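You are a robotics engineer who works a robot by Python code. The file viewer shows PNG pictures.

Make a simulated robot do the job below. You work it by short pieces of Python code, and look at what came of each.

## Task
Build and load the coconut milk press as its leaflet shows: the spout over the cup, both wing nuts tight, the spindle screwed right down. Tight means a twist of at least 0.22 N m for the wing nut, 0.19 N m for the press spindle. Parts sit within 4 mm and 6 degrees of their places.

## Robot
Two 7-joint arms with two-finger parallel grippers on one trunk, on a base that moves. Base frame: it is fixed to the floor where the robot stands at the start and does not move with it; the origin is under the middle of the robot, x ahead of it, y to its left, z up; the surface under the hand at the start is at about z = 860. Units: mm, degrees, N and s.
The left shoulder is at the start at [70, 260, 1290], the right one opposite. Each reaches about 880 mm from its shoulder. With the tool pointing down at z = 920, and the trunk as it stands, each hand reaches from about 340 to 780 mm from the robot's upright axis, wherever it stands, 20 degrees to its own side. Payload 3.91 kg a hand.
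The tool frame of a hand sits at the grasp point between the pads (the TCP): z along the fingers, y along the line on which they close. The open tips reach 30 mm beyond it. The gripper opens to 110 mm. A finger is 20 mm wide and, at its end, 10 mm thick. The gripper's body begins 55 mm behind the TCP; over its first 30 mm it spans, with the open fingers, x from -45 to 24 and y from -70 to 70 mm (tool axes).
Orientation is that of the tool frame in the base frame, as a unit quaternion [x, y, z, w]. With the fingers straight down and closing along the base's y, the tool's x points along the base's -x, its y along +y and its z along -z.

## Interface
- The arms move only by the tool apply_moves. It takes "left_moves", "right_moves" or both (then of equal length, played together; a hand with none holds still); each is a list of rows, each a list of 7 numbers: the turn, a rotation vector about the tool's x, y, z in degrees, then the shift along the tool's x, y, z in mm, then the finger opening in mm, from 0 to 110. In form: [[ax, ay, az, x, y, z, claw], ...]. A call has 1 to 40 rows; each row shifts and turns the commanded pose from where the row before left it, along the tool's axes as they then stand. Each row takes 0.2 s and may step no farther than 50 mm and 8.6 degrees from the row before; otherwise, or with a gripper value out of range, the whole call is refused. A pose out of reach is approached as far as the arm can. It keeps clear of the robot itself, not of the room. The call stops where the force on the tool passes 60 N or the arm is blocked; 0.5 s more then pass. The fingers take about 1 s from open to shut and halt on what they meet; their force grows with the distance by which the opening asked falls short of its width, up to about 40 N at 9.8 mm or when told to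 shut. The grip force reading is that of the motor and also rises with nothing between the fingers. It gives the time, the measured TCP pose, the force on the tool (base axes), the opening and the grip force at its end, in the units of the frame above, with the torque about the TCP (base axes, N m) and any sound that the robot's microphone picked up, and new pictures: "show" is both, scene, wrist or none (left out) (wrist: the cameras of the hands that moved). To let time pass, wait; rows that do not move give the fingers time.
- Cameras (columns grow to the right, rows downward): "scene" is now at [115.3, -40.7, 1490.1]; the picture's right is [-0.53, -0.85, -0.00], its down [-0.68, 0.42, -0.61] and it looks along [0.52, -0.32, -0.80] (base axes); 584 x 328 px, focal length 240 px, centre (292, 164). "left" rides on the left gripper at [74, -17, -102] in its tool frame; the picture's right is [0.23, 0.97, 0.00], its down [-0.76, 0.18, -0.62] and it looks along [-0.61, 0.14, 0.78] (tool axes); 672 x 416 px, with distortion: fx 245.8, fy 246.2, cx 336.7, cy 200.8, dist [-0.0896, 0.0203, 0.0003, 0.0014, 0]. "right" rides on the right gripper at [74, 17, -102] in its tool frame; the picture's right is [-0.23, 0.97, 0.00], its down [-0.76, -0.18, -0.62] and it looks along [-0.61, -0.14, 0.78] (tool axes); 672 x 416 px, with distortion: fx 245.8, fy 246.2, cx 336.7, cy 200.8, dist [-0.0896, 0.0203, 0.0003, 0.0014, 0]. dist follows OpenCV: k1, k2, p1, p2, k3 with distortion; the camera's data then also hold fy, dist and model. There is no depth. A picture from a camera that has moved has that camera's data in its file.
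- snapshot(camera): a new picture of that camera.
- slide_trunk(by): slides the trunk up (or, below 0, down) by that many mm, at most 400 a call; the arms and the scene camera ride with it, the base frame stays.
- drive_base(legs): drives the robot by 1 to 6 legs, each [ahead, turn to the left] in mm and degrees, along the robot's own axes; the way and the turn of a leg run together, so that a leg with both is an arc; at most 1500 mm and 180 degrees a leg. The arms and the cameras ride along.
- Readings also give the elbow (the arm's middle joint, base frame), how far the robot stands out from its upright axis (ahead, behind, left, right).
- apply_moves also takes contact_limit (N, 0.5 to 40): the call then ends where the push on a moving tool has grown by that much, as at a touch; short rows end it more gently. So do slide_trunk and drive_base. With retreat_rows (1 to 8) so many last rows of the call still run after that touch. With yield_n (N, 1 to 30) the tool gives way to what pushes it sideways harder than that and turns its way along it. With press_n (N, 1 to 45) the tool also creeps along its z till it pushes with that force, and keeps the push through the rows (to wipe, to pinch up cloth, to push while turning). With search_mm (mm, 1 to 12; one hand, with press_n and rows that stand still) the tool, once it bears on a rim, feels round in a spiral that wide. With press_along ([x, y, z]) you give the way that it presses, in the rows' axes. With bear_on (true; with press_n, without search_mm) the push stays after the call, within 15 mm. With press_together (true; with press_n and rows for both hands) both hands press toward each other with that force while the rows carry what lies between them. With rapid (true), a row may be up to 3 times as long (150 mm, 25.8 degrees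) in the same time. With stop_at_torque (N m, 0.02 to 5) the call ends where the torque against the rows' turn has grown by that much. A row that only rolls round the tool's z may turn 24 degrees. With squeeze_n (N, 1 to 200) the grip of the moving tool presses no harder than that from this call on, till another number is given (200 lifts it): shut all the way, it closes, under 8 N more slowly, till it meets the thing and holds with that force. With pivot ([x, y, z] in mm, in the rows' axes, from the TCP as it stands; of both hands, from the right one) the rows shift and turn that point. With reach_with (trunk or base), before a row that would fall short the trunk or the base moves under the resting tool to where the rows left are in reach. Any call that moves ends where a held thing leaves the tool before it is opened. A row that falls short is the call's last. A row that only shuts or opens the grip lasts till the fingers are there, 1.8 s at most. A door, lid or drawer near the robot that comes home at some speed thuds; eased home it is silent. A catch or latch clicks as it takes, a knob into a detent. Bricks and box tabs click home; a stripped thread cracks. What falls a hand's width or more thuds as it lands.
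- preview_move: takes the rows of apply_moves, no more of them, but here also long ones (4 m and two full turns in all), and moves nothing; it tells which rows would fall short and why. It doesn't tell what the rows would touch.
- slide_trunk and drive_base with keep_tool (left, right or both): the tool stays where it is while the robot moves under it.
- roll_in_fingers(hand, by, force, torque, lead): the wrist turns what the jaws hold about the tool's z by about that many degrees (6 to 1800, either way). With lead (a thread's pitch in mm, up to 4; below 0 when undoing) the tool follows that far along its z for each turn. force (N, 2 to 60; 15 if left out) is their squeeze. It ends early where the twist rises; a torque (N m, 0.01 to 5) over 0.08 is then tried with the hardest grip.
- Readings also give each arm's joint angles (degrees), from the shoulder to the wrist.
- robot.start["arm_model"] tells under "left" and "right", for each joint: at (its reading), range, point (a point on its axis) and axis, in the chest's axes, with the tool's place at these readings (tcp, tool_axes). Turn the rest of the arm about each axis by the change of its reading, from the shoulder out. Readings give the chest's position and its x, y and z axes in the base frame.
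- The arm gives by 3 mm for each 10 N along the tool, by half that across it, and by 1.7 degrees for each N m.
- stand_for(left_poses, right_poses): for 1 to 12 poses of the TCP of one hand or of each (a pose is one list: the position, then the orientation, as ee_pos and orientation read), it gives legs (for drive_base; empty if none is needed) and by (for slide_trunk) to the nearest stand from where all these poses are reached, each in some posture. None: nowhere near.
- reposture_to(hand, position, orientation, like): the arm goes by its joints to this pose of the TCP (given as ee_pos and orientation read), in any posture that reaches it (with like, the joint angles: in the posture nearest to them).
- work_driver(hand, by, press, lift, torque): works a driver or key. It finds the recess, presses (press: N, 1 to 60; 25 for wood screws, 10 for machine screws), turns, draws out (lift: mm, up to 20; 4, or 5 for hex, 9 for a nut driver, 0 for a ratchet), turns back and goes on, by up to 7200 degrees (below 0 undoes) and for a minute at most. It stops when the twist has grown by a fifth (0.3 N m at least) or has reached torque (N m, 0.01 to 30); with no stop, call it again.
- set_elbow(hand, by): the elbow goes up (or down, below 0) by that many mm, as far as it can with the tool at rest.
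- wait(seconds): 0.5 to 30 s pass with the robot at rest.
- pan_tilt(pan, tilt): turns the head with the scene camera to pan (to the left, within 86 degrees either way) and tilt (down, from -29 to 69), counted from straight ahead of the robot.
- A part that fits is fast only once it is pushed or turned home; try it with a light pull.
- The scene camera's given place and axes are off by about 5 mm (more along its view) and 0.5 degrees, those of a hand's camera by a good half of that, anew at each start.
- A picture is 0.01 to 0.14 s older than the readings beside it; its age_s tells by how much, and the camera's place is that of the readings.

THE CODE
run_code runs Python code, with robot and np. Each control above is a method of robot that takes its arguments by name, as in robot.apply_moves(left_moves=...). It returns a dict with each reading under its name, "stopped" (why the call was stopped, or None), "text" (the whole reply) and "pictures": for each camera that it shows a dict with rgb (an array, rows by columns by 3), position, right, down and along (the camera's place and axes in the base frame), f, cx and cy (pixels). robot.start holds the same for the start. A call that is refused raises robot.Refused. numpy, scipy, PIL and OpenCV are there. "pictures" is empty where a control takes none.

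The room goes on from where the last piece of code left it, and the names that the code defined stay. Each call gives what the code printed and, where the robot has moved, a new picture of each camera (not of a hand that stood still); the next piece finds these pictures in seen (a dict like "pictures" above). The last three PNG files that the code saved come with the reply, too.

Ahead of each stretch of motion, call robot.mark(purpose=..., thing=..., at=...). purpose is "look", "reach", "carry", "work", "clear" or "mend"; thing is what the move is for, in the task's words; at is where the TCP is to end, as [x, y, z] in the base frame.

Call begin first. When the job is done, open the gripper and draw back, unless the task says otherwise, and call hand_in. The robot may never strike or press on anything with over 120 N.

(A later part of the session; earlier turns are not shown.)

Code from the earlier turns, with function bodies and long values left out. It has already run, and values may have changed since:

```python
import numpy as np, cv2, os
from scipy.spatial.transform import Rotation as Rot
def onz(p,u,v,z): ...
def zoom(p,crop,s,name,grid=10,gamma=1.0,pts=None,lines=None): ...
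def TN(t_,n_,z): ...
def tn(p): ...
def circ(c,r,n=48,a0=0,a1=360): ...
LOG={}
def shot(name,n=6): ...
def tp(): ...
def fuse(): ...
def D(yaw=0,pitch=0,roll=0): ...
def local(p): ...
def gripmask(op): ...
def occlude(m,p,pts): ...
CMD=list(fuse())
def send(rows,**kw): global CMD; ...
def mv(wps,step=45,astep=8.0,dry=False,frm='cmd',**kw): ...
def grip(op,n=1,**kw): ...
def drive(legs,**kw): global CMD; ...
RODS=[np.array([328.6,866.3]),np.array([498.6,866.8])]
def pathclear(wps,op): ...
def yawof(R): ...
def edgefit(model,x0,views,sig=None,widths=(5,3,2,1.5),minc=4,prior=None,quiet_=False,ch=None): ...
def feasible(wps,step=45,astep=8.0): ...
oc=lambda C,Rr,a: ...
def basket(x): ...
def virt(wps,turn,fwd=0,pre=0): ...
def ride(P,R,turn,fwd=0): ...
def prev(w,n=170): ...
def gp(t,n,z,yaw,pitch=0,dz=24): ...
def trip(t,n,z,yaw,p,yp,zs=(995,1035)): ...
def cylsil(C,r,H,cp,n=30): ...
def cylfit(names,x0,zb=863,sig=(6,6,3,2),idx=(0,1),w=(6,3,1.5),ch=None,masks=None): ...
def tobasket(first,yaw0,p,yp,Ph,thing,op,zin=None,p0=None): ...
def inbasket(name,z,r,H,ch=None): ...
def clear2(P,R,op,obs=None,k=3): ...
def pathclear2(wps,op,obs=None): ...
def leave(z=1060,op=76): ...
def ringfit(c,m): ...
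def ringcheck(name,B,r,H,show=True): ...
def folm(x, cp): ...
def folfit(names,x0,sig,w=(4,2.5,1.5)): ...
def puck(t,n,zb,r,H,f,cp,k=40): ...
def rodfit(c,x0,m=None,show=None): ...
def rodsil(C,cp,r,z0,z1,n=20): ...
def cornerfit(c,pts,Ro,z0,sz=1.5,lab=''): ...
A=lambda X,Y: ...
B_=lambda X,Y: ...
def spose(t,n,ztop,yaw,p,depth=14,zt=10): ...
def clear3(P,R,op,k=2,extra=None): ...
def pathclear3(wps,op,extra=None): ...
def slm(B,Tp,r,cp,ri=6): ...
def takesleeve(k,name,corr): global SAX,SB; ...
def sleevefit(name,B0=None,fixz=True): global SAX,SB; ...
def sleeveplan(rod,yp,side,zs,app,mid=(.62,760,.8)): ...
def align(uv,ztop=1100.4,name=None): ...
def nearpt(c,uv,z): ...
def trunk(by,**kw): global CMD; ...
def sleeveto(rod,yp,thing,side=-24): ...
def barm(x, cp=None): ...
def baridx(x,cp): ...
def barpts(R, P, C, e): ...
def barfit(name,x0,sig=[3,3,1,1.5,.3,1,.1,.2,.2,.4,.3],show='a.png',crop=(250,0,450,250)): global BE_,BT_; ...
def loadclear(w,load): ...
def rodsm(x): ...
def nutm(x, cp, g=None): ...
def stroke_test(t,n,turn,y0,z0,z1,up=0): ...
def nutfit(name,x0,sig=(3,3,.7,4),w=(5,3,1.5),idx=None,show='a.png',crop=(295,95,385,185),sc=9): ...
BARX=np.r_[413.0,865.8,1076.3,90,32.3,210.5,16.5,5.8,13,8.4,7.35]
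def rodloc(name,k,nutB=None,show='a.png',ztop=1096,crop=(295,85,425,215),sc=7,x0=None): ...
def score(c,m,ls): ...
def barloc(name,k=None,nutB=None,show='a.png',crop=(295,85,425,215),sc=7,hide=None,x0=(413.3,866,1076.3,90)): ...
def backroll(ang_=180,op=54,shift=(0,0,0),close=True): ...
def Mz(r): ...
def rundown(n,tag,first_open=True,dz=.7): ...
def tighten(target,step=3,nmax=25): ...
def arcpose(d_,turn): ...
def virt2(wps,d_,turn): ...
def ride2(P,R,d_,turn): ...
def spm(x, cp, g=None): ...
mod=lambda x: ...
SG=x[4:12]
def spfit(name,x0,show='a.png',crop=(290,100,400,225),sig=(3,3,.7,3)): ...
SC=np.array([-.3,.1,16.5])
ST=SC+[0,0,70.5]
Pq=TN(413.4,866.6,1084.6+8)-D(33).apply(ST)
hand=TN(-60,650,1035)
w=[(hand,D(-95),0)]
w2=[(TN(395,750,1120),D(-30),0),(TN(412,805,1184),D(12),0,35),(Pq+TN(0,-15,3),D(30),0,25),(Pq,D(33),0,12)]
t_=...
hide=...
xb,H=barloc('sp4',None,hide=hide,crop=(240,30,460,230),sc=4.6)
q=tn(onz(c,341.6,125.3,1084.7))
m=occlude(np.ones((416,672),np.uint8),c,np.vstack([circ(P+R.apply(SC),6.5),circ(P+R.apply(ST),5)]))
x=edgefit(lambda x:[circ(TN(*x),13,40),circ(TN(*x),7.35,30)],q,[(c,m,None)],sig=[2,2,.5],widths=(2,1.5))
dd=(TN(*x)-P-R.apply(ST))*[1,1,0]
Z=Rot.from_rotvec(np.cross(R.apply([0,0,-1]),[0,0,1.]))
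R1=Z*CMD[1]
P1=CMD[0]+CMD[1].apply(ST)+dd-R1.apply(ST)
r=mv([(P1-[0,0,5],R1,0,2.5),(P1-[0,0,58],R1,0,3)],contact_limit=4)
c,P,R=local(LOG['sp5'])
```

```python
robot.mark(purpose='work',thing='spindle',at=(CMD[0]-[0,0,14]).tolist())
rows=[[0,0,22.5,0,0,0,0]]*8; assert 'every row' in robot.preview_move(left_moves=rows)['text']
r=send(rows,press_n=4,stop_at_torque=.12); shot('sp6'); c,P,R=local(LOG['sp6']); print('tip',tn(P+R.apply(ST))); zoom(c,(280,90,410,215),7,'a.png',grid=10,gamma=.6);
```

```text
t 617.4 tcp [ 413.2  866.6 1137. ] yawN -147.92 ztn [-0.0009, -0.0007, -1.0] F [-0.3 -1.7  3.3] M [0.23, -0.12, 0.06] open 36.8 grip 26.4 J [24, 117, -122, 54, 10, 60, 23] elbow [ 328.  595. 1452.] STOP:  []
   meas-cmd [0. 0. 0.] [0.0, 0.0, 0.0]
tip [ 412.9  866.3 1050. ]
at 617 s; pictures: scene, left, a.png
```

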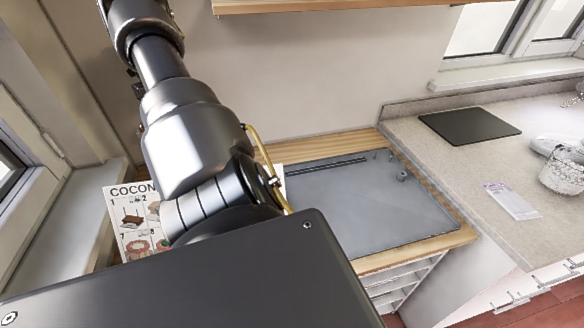

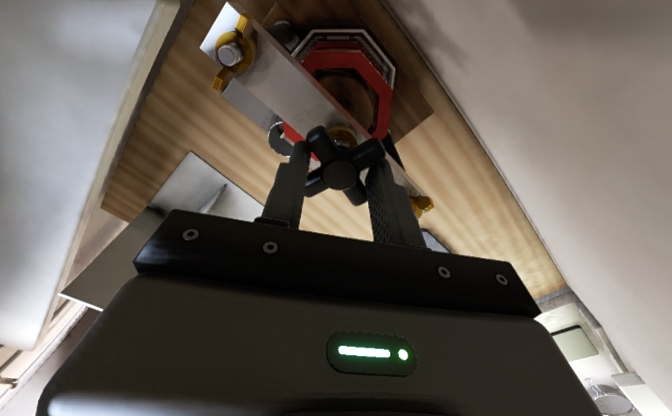

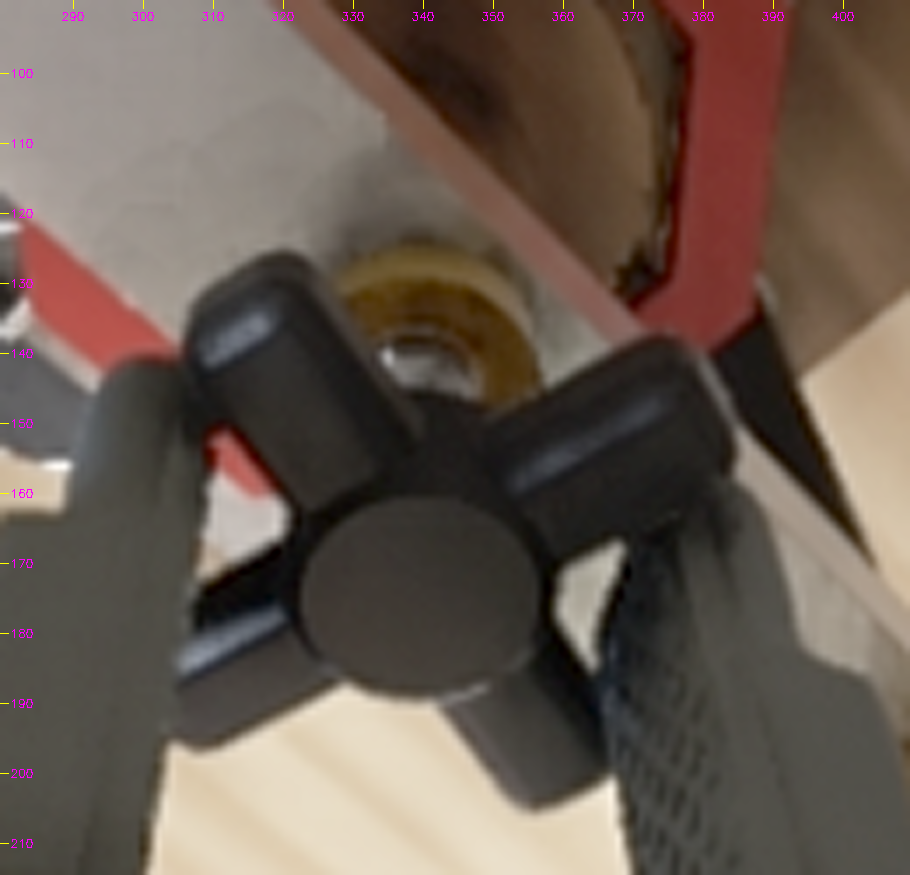

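```python
def spz(name):
    c,P,R=local(LOG[name]); mod=lambda x:spm(x,c['position'],SG)
    x=edgefit(mod,np.r_[tn(P+R.apply(SC)),yawof(R)+45],[(c,gripmask(LOG[name]['open']),None)],sig=(2,2,2.5,4),widths=(4,2.5,1.5),quiet_=True); o=R.inv().apply(TN(*x[:3])-P)
    print('   cap',np.round(x,1),'in tool',o,'tip z %.1f'%(x[2]-70.5)); return x,o
def spback(dz,close=True,**kw):
    rows=[[0,0,0,0,0,0,68],[0,0,-8,0,0,dz,68]]+[[0,0,-21.5,0,0,0,68]]*8+[[0,0,0,0,0,0,68]]+([[0,0,0,0,0,0,0]] if close else [])
    t=robot.preview_move(left_moves=rows)['text']; assert 'every row' in t,t
    return send(rows,**kw)
spz('sp5'); spz('sp6')
for i in range(3):
    spback(0 if i==0 else 1.5,squeeze_n=15); rows=[[0,0,22.5,0,0,0,0]]*8; assert 'every row' in robot.preview_move(left_moves=rows)['text']
    r=send(rows,stop_at_torque=.1); shot('sa%d'%i); x,o=spz('sa%d'%i)
    if r['stopped'] or abs(Mz(r))>.12 or np.linalg.norm(r['left_contact_force'])>20: break
c,P,R=local(LOG['sa%d'%i]); zoom(c,(280,90,410,215),7,'a.png',grid=10,gamma=.6,lines=spm(x,c['position'],SG));
```

```text
cap [ 413.1  866.3 1122.3   76.6] in tool [-0.6  0.2 17. ] tip z 1051.8
   cap [ 413.   866.4 1120.8 -103.2] in tool [-0.2  0.1 16.2] tip z 1050.3
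t 624.5 tcp [ 413.3  866.3 1134.6] yawN 32.03 ztn [0.0017, -0.0034, -1.0] F [ 1.8 -7.2 -0.2] M [0.13, 0.05, 0.0] open 37.8 grip 12.1 J [42, 109, -104, 31, -65, 58, 142] elbow [ 322.  612. 1393.] STOP:  []
   meas-cmd [ 0.1 -0.2 -2.4] [0.16, 0.15, -0.05]
t 626.5 tcp [ 413.5  866.6 1134.1] yawN -147.79 ztn [0.0031, -0.0019, -1.0] F [ 2.1 -5.2 -0.1] M [0.01, -0.11, 0.01] open 37.7 grip 12.0 J [24, 117, -120, 54, 4, 60, 19] elbow [ 329.  595. 1452.] STOP:  []
   meas-cmd [ 0.3  0.  -2.9] [0.07, 0.23, 0.13]
   cap [ 413.4  866.3 1120.  -103. ] in tool [-0.3 -0.  14.1] tip z 1049.5
t 635.0 tcp [ 413.1  867.4 1134.4] yawN 32.12 ztn [-0.0001, -0.0038, -1.0] F [ 0.8 -6.2 -0.8] M [0.26, 0.09, -0.05] open 37.7 grip 12.1 J [43, 107, -106, 27, -67, 60, 139] elbow [ 321.  615. 1380.] STOP:  []
   meas-cmd [-0.1  0.8 -1.1] [0.18, 0.04, 0.03]
t 637.4 tcp [ 413.6  865.7 1132.9] yawN -148.13 ztn [-0.0007, -0.0005, -1.0] F [-0.  -4.3 -0.1] M [-0.04, 0.04, 0.04] open 37.7 grip 12.1 J [26, 117, -118, 54, 0, 60, 15] elbow [ 330.  596. 1454.] STOP:  []
   meas-cmd [ 0.4 -0.8 -2.6] [-0.01, 0.01, -0.21]
   cap [ 413.   864.9 1117.6 -103.2] in tool [-1.   0.1 15.3] tip z 1047.1
t 644.0 tcp [ 412.6  867.2 1132.4] yawN 32.01 ztn [-0.0003, 0.0006, -1.0] F [-3.1 -3.1  0.1] M [0.0, 0.01, 0.06] open 37.6 grip 11.6 J [45, 106, -107, 25, -70, 60, 136] elbow [ 314.  621. 1373.] STOP:  []
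   meas-cmd [-0.6  0.6 -1.6] [-0.07, 0.03, -0.07]
t 646.1 tcp [ 413.8  866.3 1129.5] yawN -148.45 ztn [-0.0006, 0.0, -1.0] F [ 1.8 -4.1 -0.3] M [0.06, 0.2, 0.02] open 37.6 grip 11.8 J [26, 117, -117, 55, -4, 59, 12] elbow [ 332.  596. 1454.] STOP:  []
   meas-cmd [ 0.6 -0.3 -4.5] [-0.04, 0.01, -0.53]
   cap [ 413.4  865.7 1115.3 -103.5] in tool [-0.7  0.1 14.2] tip z 1044.8
at 646 s; pictures: scene, left, a.png
```

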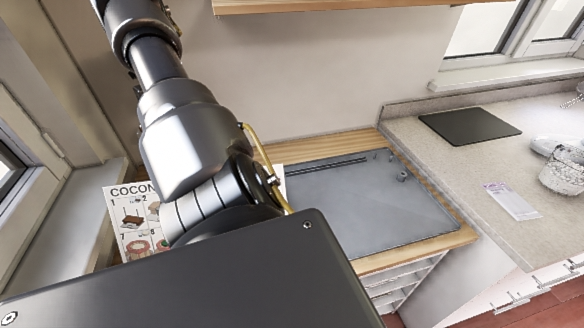

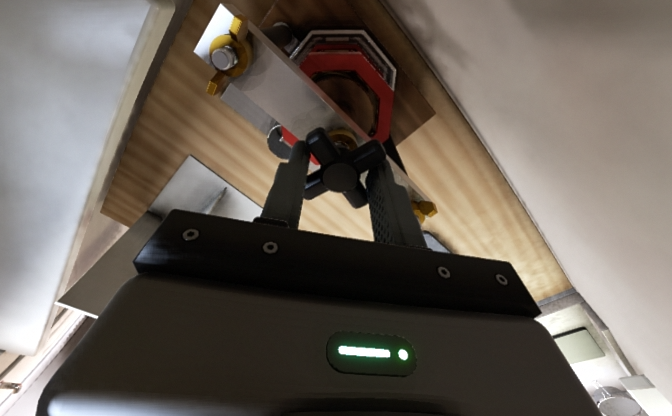

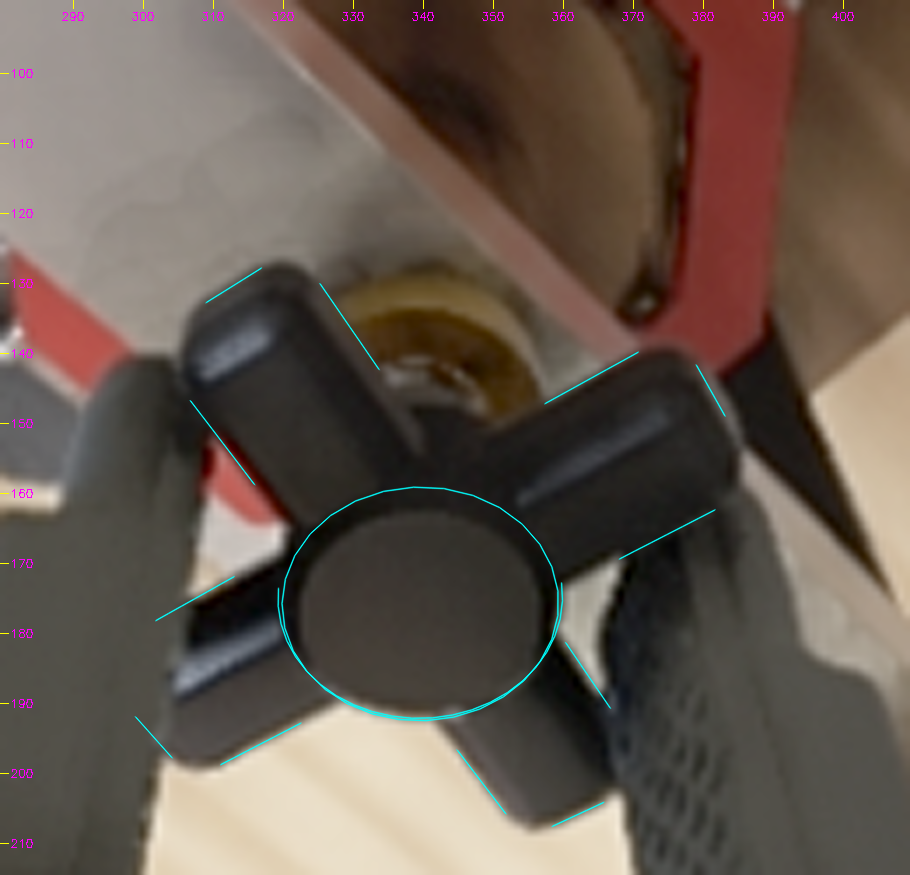

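```python
def spback(dz,lat=np.zeros(3),**kw):
    s=CMD[1].inv().apply(lat)
    rows=[[0,0,0,0,0,0,68],[0,0,-8,s[0],s[1],dz,68]]+[[0,0,-21.5,0,0,0,68]]*8+[[0,0,0,0,0,0,68],[0,0,0,0,0,0,0]]
    t=robot.preview_move(left_moves=rows)['text']; assert 'every row' in t,t
    return send(rows,**kw)
for i in range(6):
    spback(1.4,TN(0,-.7,0) if i==0 else np.zeros(3)); rows=[[0,0,22.5,0,0,0,0]]*8 if x[2]-70.5>1042.5 else [[0,0,12,0,0,0,0]]*15
    assert 'every row' in robot.preview_move(left_moves=rows)['text']
    r=send(rows,stop_at_torque=.1); shot('sb%d'%i); x,o=spz('sb%d'%i)
    if r['stopped'] or abs(Mz(r))>.12 or np.linalg.norm(r['left_contact_force'])>20: break
c,P,R=local(LOG['sb%d'%i]); zoom(c,(240,20,450,215),5,'a.png',grid=10,gamma=.6);
```

```text
t 654.3 tcp [ 414.   866.5 1130.5] yawN 32.00 ztn [0.0034, 0.0025, -1.0] F [ 1.6 -1.4  0.8] M [0.13, 0.05, 0.01] open 37.6 grip 11.7 J [45, 106, -107, 23, -71, 59, 134] elbow [ 313.  621. 1374.] STOP:  []
   meas-cmd [ 0.8  0.7 -2.1] [-0.18, 0.24, -0.08]
t 657.2 tcp [ 414.   866.2 1129.4] yawN -148.65 ztn [-0.0005, 0.0004, -1.0] F [-0.9 -4.   1. ] M [0.04, 0.14, -0.01] open 37.6 grip 12.3 J [27, 117, -116, 54, -7, 59, 10] elbow [ 334.  593. 1451.] STOP:  []
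   meas-cmd [ 0.8  0.3 -3.2] [-0.06, 0.02, -0.74]
   cap [ 413.8  866.  1115.3 -103.9] in tool [-0.2  0.1 14.1] tip z 1044.8
t 664.4 tcp [ 413.6  866.3 1129.1] yawN 32.14 ztn [0.0025, 0.003, -1.0] F [-0.5 -2.9  1. ] M [-0.03, -0.07, 0.02] open 37.3 grip 12.0 J [46, 105, -108, 23, -71, 59, 134] elbow [ 311.  620. 1370.] STOP:  []
   meas-cmd [ 0.4  0.4 -2.1] [-0.21, 0.19, 0.05]
t 666.8 tcp [ 413.6  866.2 1127.7] yawN -148.71 ztn [-0.0007, -0.0004, -1.0] F [-1.  -4.5 -0.6] M [-0.01, -0.08, 0.01] open 37.3 grip 12.2 J [28, 117, -117, 54, -7, 59, 9] elbow [ 336.  596. 1449.] STOP:  []
   meas-cmd [ 0.4  0.4 -3.5] [-0.01, 0.01, -0.8]
   cap [ 413.   865.5 1113.  -103.8] in tool [-0.9  0.1 14.8] tip z 1042.5
t 673.2 tcp [ 413.2  866.4 1128.3] yawN 32.18 ztn [0.0006, -0.0036, -1.0] F [ 0.7 -4.4 -0.3] M [0.01, -0.04, -0.02] open 37.6 grip 12.0 J [46, 104, -110, 22, -70, 62, 135] elbow [ 312.  620. 1365.] STOP:  []
   meas-cmd [ 0.1  0.6 -1.5] [0.17, 0.08, 0.1]
t 676.7 tcp [ 414.3  865.9 1126.6] yawN -148.33 ztn [0.0009, -0.0004, -1.0] F [-2.  -3.3 -0.2] M [-0.01, -0.07, -0.04] open 37.3 grip 12.1 J [28, 117, -116, 54, -9, 59, 9] elbow [ 333.  597. 1446.] STOP:  []
   meas-cmd [ 1.1  0.  -3.2] [-0.02, 0.1, -0.42]
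   cap [ 413.9  865.4 1111.7 -103.5] in tool [-0.7  0.  14.9] tip z 1041.2
t 683.5 tcp [ 413.1  866.  1126.6] yawN 31.96 ztn [0.0037, -0.0007, -1.0] F [ 2.4 -4.4 -0.2] M [0.09, 0.03, 0.05] open 37.7 grip 12.4 J [46, 104, -110, 21, -71, 61, 134] elbow [ 310.  619. 1367.] STOP:  []
   meas-cmd [-0.1  0.2 -1.8] [0.0, 0.26, -0.13]
t 687.0 tcp [ 413.5  865.5 1125.7] yawN -129.62 ztn [-0.0012, 0.0007, -1.0] F [ 0.8 -0.9 -0.1] M [0.0, 0.05, -0.19] open 37.3 grip 12.3 J [30, 117, -114, 54, -17, 58, 21] elbow [ 339.  597. 1444.] STOP: stopped in row 15 (left hand): the torque grew by the amount asked; the commanded pose is now the measured one []
   meas-cmd [0. 0. 0.] [0.0, 0.0, 0.0]
   cap [ 413.   865.1 1110.4  -84.9] in tool [-0.6  0.1 15.3] tip z 1039.9
at 687 s; pictures: scene, left, a.png
```

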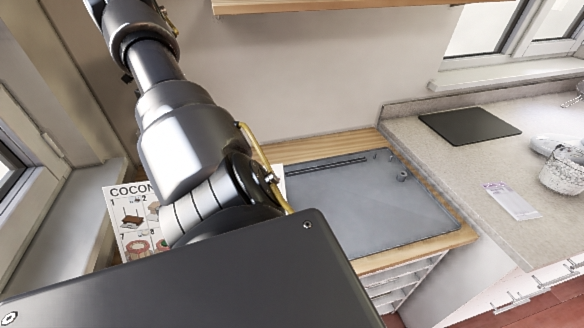

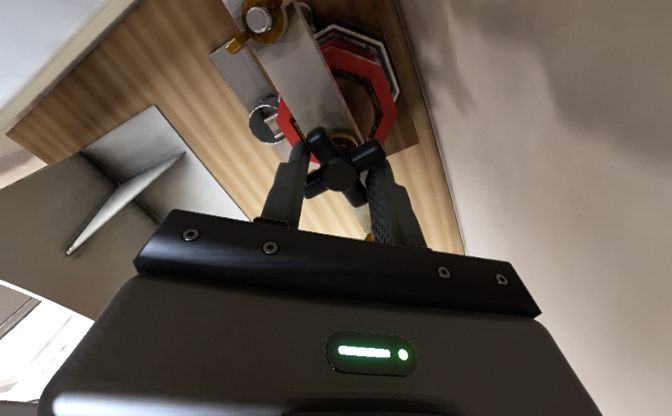

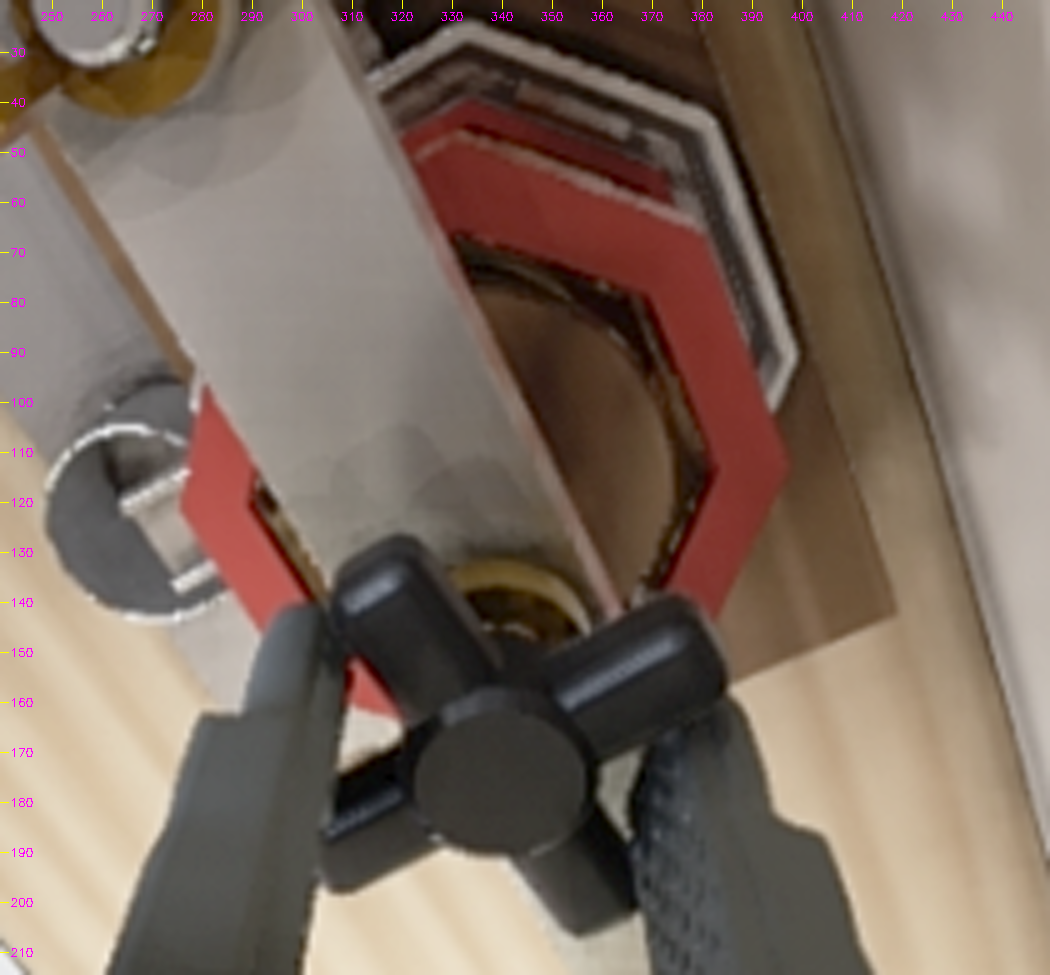

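```python
print([clear3(fuse()[0],D(y),38,k=1) for y in(-147,-155,-160)])
grip(0,squeeze_n=30); r=tighten(.32,step=2,nmax=10); shot('sp7'); x,o=spz('sp7')
```

```text
[[(25, 'cam/wall')], [(18, 'cam/wall')], [(13, 'cam/wall')]]
t 687.3 tcp [ 414.   866.  1125.8] yawN -129.36 ztn [-0.0001, -0.0005, -1.0] F [ 0.1 -0.9 -0.3] M [0.03, 0.03, -0.16] open 37.1 grip 27.6 J [30, 117, -114, 54, -17, 58, 21] elbow [ 339.  597. 1444.] STOP:  []
   meas-cmd [0.5 0.5 0.1] [0.07, 0.06, 0.26]
t 690.3 tcp [ 414.   866.2 1125.7] yawN -138.76 ztn [-0.001, 0.0008, -1.0] F [-0.1 -0.2  0.5] M [-0.03, -0.03, 0.33] open 37.0 grip 26.4 J [29, 117, -115, 54, -13, 59, 15] elbow [ 340.  596. 1445.] STOP:  []
[(np.float64(-130.8), 0.18), (np.float64(-132.8), 0.23), (np.float64(-134.3), 0.19), (np.float64(-135.8), 0.24), (np.float64(-137.3), 0.23), (np.float64(-138.8), 0.33)]
   cap [ 413.7  865.8 1110.7  -93.7] in tool [-0.5  0.  15. ] tip z 1040.2
at 690 s; pictures: scene, left
```

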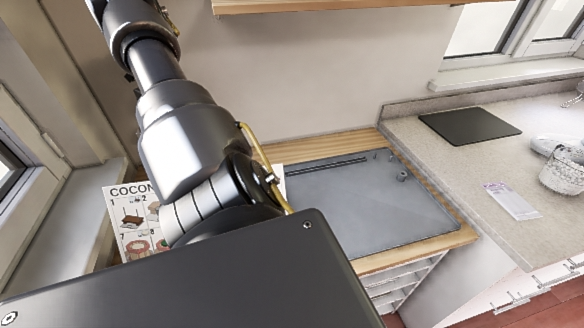

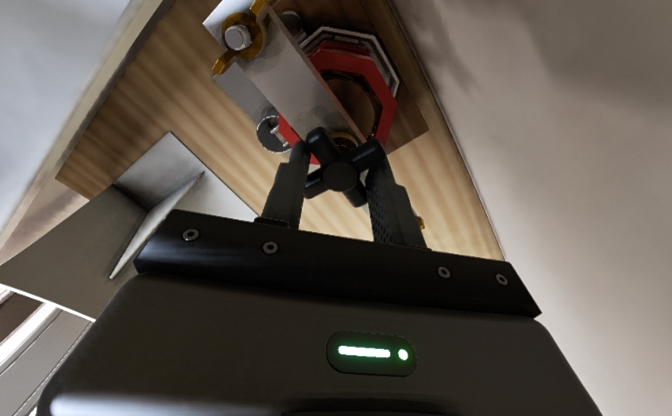

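```python
r=tighten(.42,step=1.5,nmax=2); shot('sp8'); x,o=spz('sp8')
print([l for l in r['text'].split('\n') if any(k in l for k in('sound','hear','micro','stops'))])
```

```text
t 691.8 tcp [ 414.3  865.6 1125.4] yawN -141.71 ztn [-0.001, -0.0004, -1.0] F [ 0.9 -3.9  0.1] M [-0.03, 0.01, 0.35] open 37.0 grip 27.0 J [29, 117, -115, 54, -12, 59, 13] elbow [ 337.  596. 1445.] STOP:  []
[(np.float64(-140.3), 0.31), (np.float64(-141.7), 0.35)]
   cap [ 413.7  865.  1109.8  -96.6] in tool [-0.8  0.1 15.6] tip z 1039.3
['stops so far: 1']
at 692 s; pictures: scene
```

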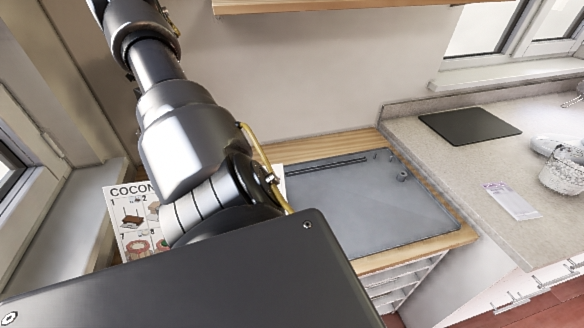

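```python
Pf=TN(405,712,1185); robot.mark(purpose='clear',thing='spindle',at=Pf.tolist())
r=send([[0,0,-.6,0,0,0,0],[0,0,0,0,0,0,70]],squeeze_n=200)
P,R=CMD; w=[(P+[0,0,32],R,70,16),(TN(410,800,1180),D(-90,3),95,35),(Pf,D(-8,15),110,35)]
print(feasible(w)); assert pathclear(w,70)>8 and pathclear3(w,100)>15
r=mv(w); shot('end'); c,P,R=local(LOG['end']); zoom(c,(220,60,460,250),5,'a.png',grid=20,gamma=.75);
```

```text
t 693.4 tcp [ 414.1  866.1 1125. ] yawN -141.72 ztn [-0.0011, -0.0005, -1.0] F [ 0.1  0.6 -0.2] M [0.0, 0.0, 0.0] open 70.1 grip 0.0 J [29, 117, -115, 54, -12, 59, 13] elbow [ 334.  597. 1443.] STOP:  []
   meas-cmd [-0.2  0.5 -0.4] [0.01, -0.0, -0.61]
(True, 'every row is in reach')
clearance (32, 'cam/wall', [414.0, 866.0, 1141.0])
room clearance (25, 'w2/wall', [414.0, 866.0, 1141.0])
t 699.2 tcp [ 406.1  712.1 1184.8] yawN -8.48 ztn [-0.0346, 0.2557, -0.9661] F [ 0.2 -0.4  0.1] M [0.04, 0.02, -0.01] open 110.0 grip 0.1 J [3, 140, -124, 108, 30, 19, 156] elbow [ 278.  513. 1597.] STOP:  []
   meas-cmd [ 1.1  0.1 -0.2] [0.02, 0.2, -0.43]
at 699 s; pictures: scene, left, a.png
```

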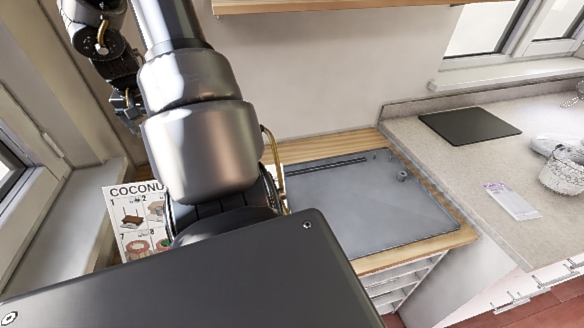

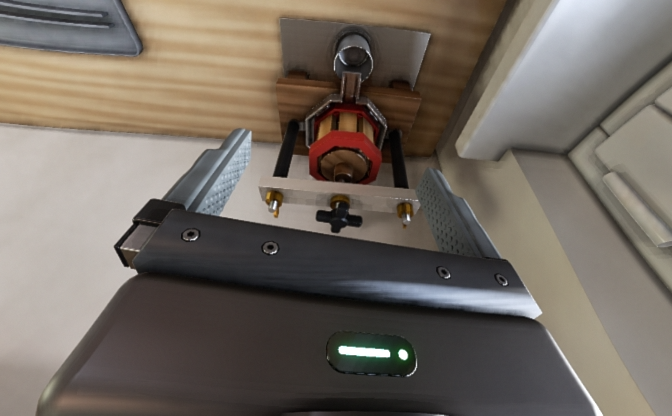

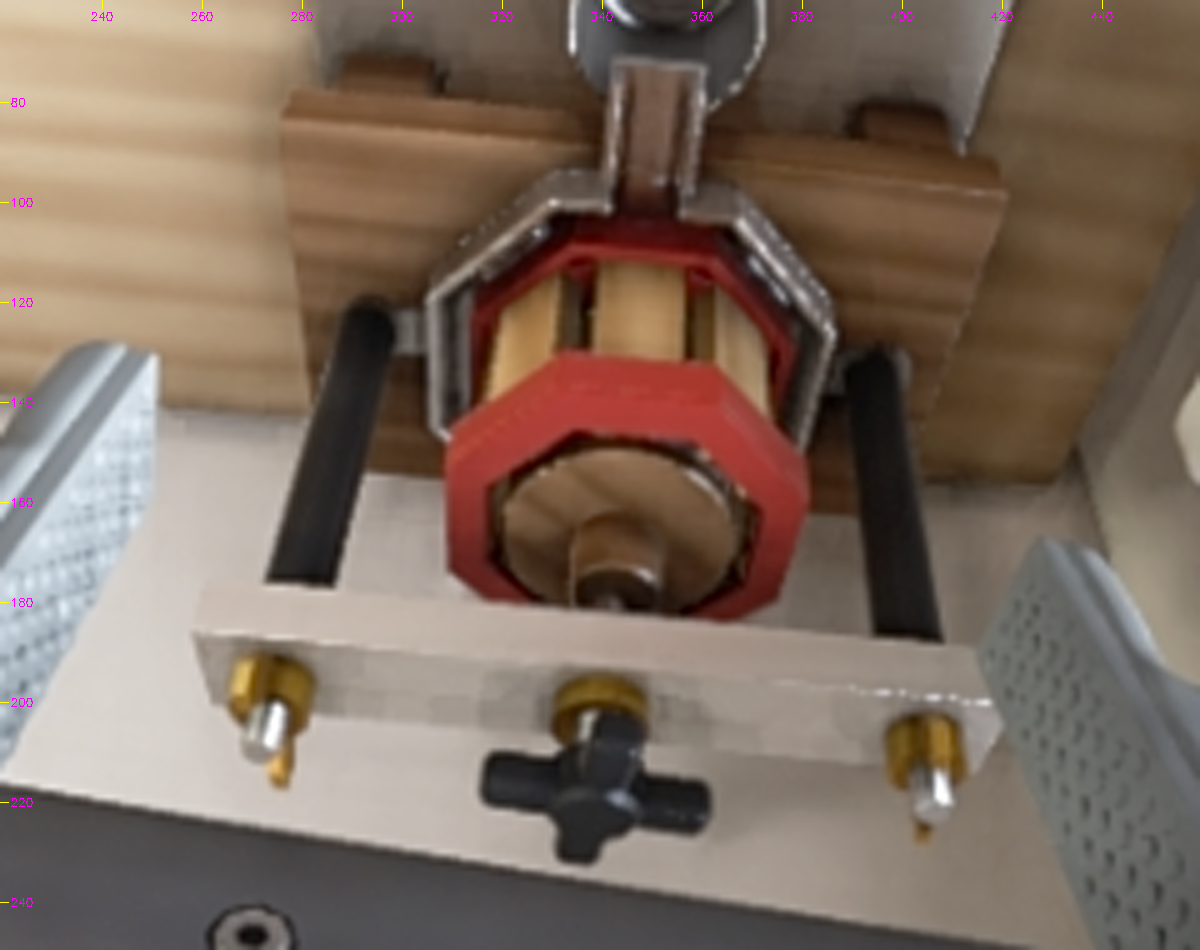

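```python
zoom(c,(300,10,410,110),9,'a.png',grid=10,gamma=.7)
xr,_=ringfit(c,occlude(gripmask(110),c,np.vstack(barm(BARX)[:4]+barm(BARX)[8:12])))
xb,H=barloc('end',None,show=None,hide=[np.vstack([circ(TN(*q,1076),22),circ(TN(*q,1101),22)]) for q in RODS])
x,L=folfit(['end'],[415.5,865.3,1010.3,33.9,7.7,12.9,28.7],[2,2,1.5,.1,.2,.1,.3],w=(2,1.5))
print('ring-bar',np.round(xr[:2]-xb[:2],1),'follower-bar',np.round(x[:2]-xb[:2],1))
```

```text
ring [ 416.2  867.  1012.2   -0.1   50.9   38.1   15.5    4. ]
bar [ 413.2  865.7 1075.7   89.9] hole in tool [-117.6   29.2  144.4]
edgefit [415.79, 864.72, 1010.72, 33.92, 7.57, 12.86, 28.99] sd [0.27, 0.99, 1.03, 0.09, 0.19, 0.1, 0.28] n 72 med 0.43 in 0.79
ring-bar [3.  1.3] follower-bar [ 2.6 -1. ]
at 699 s; pictures: a.png
```

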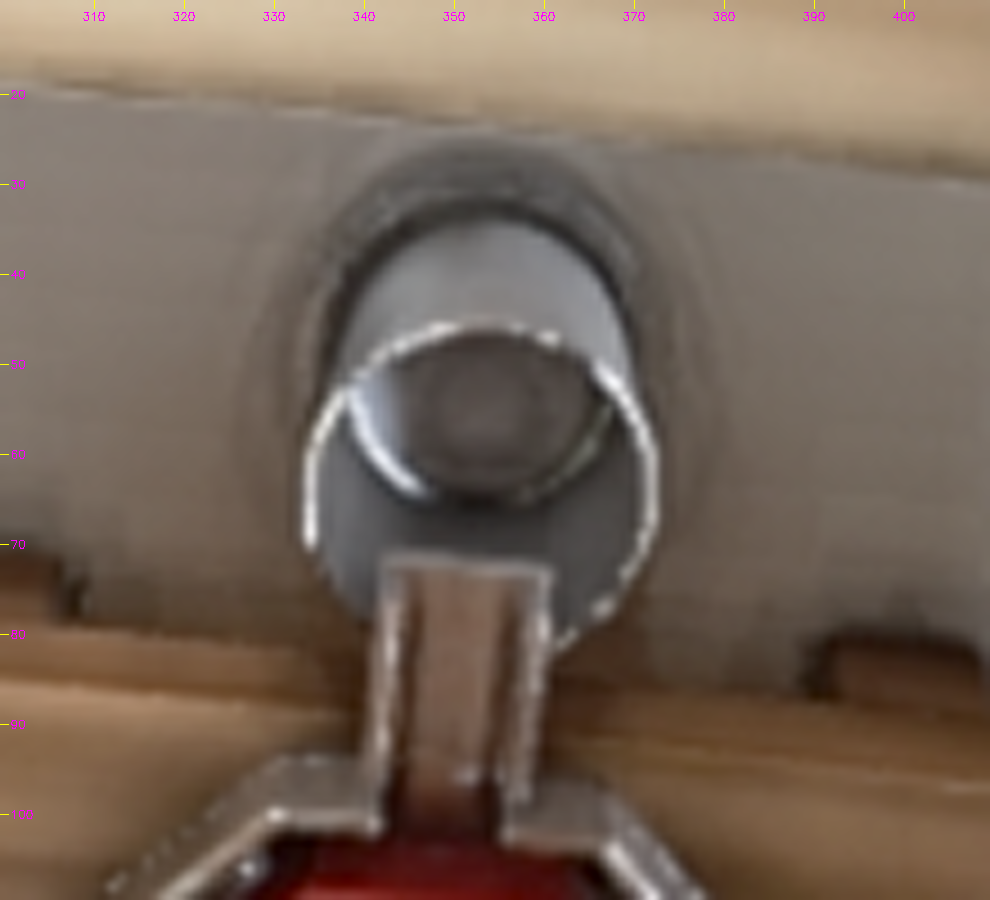

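Request:
hand_in()

```text
Handed in.
```

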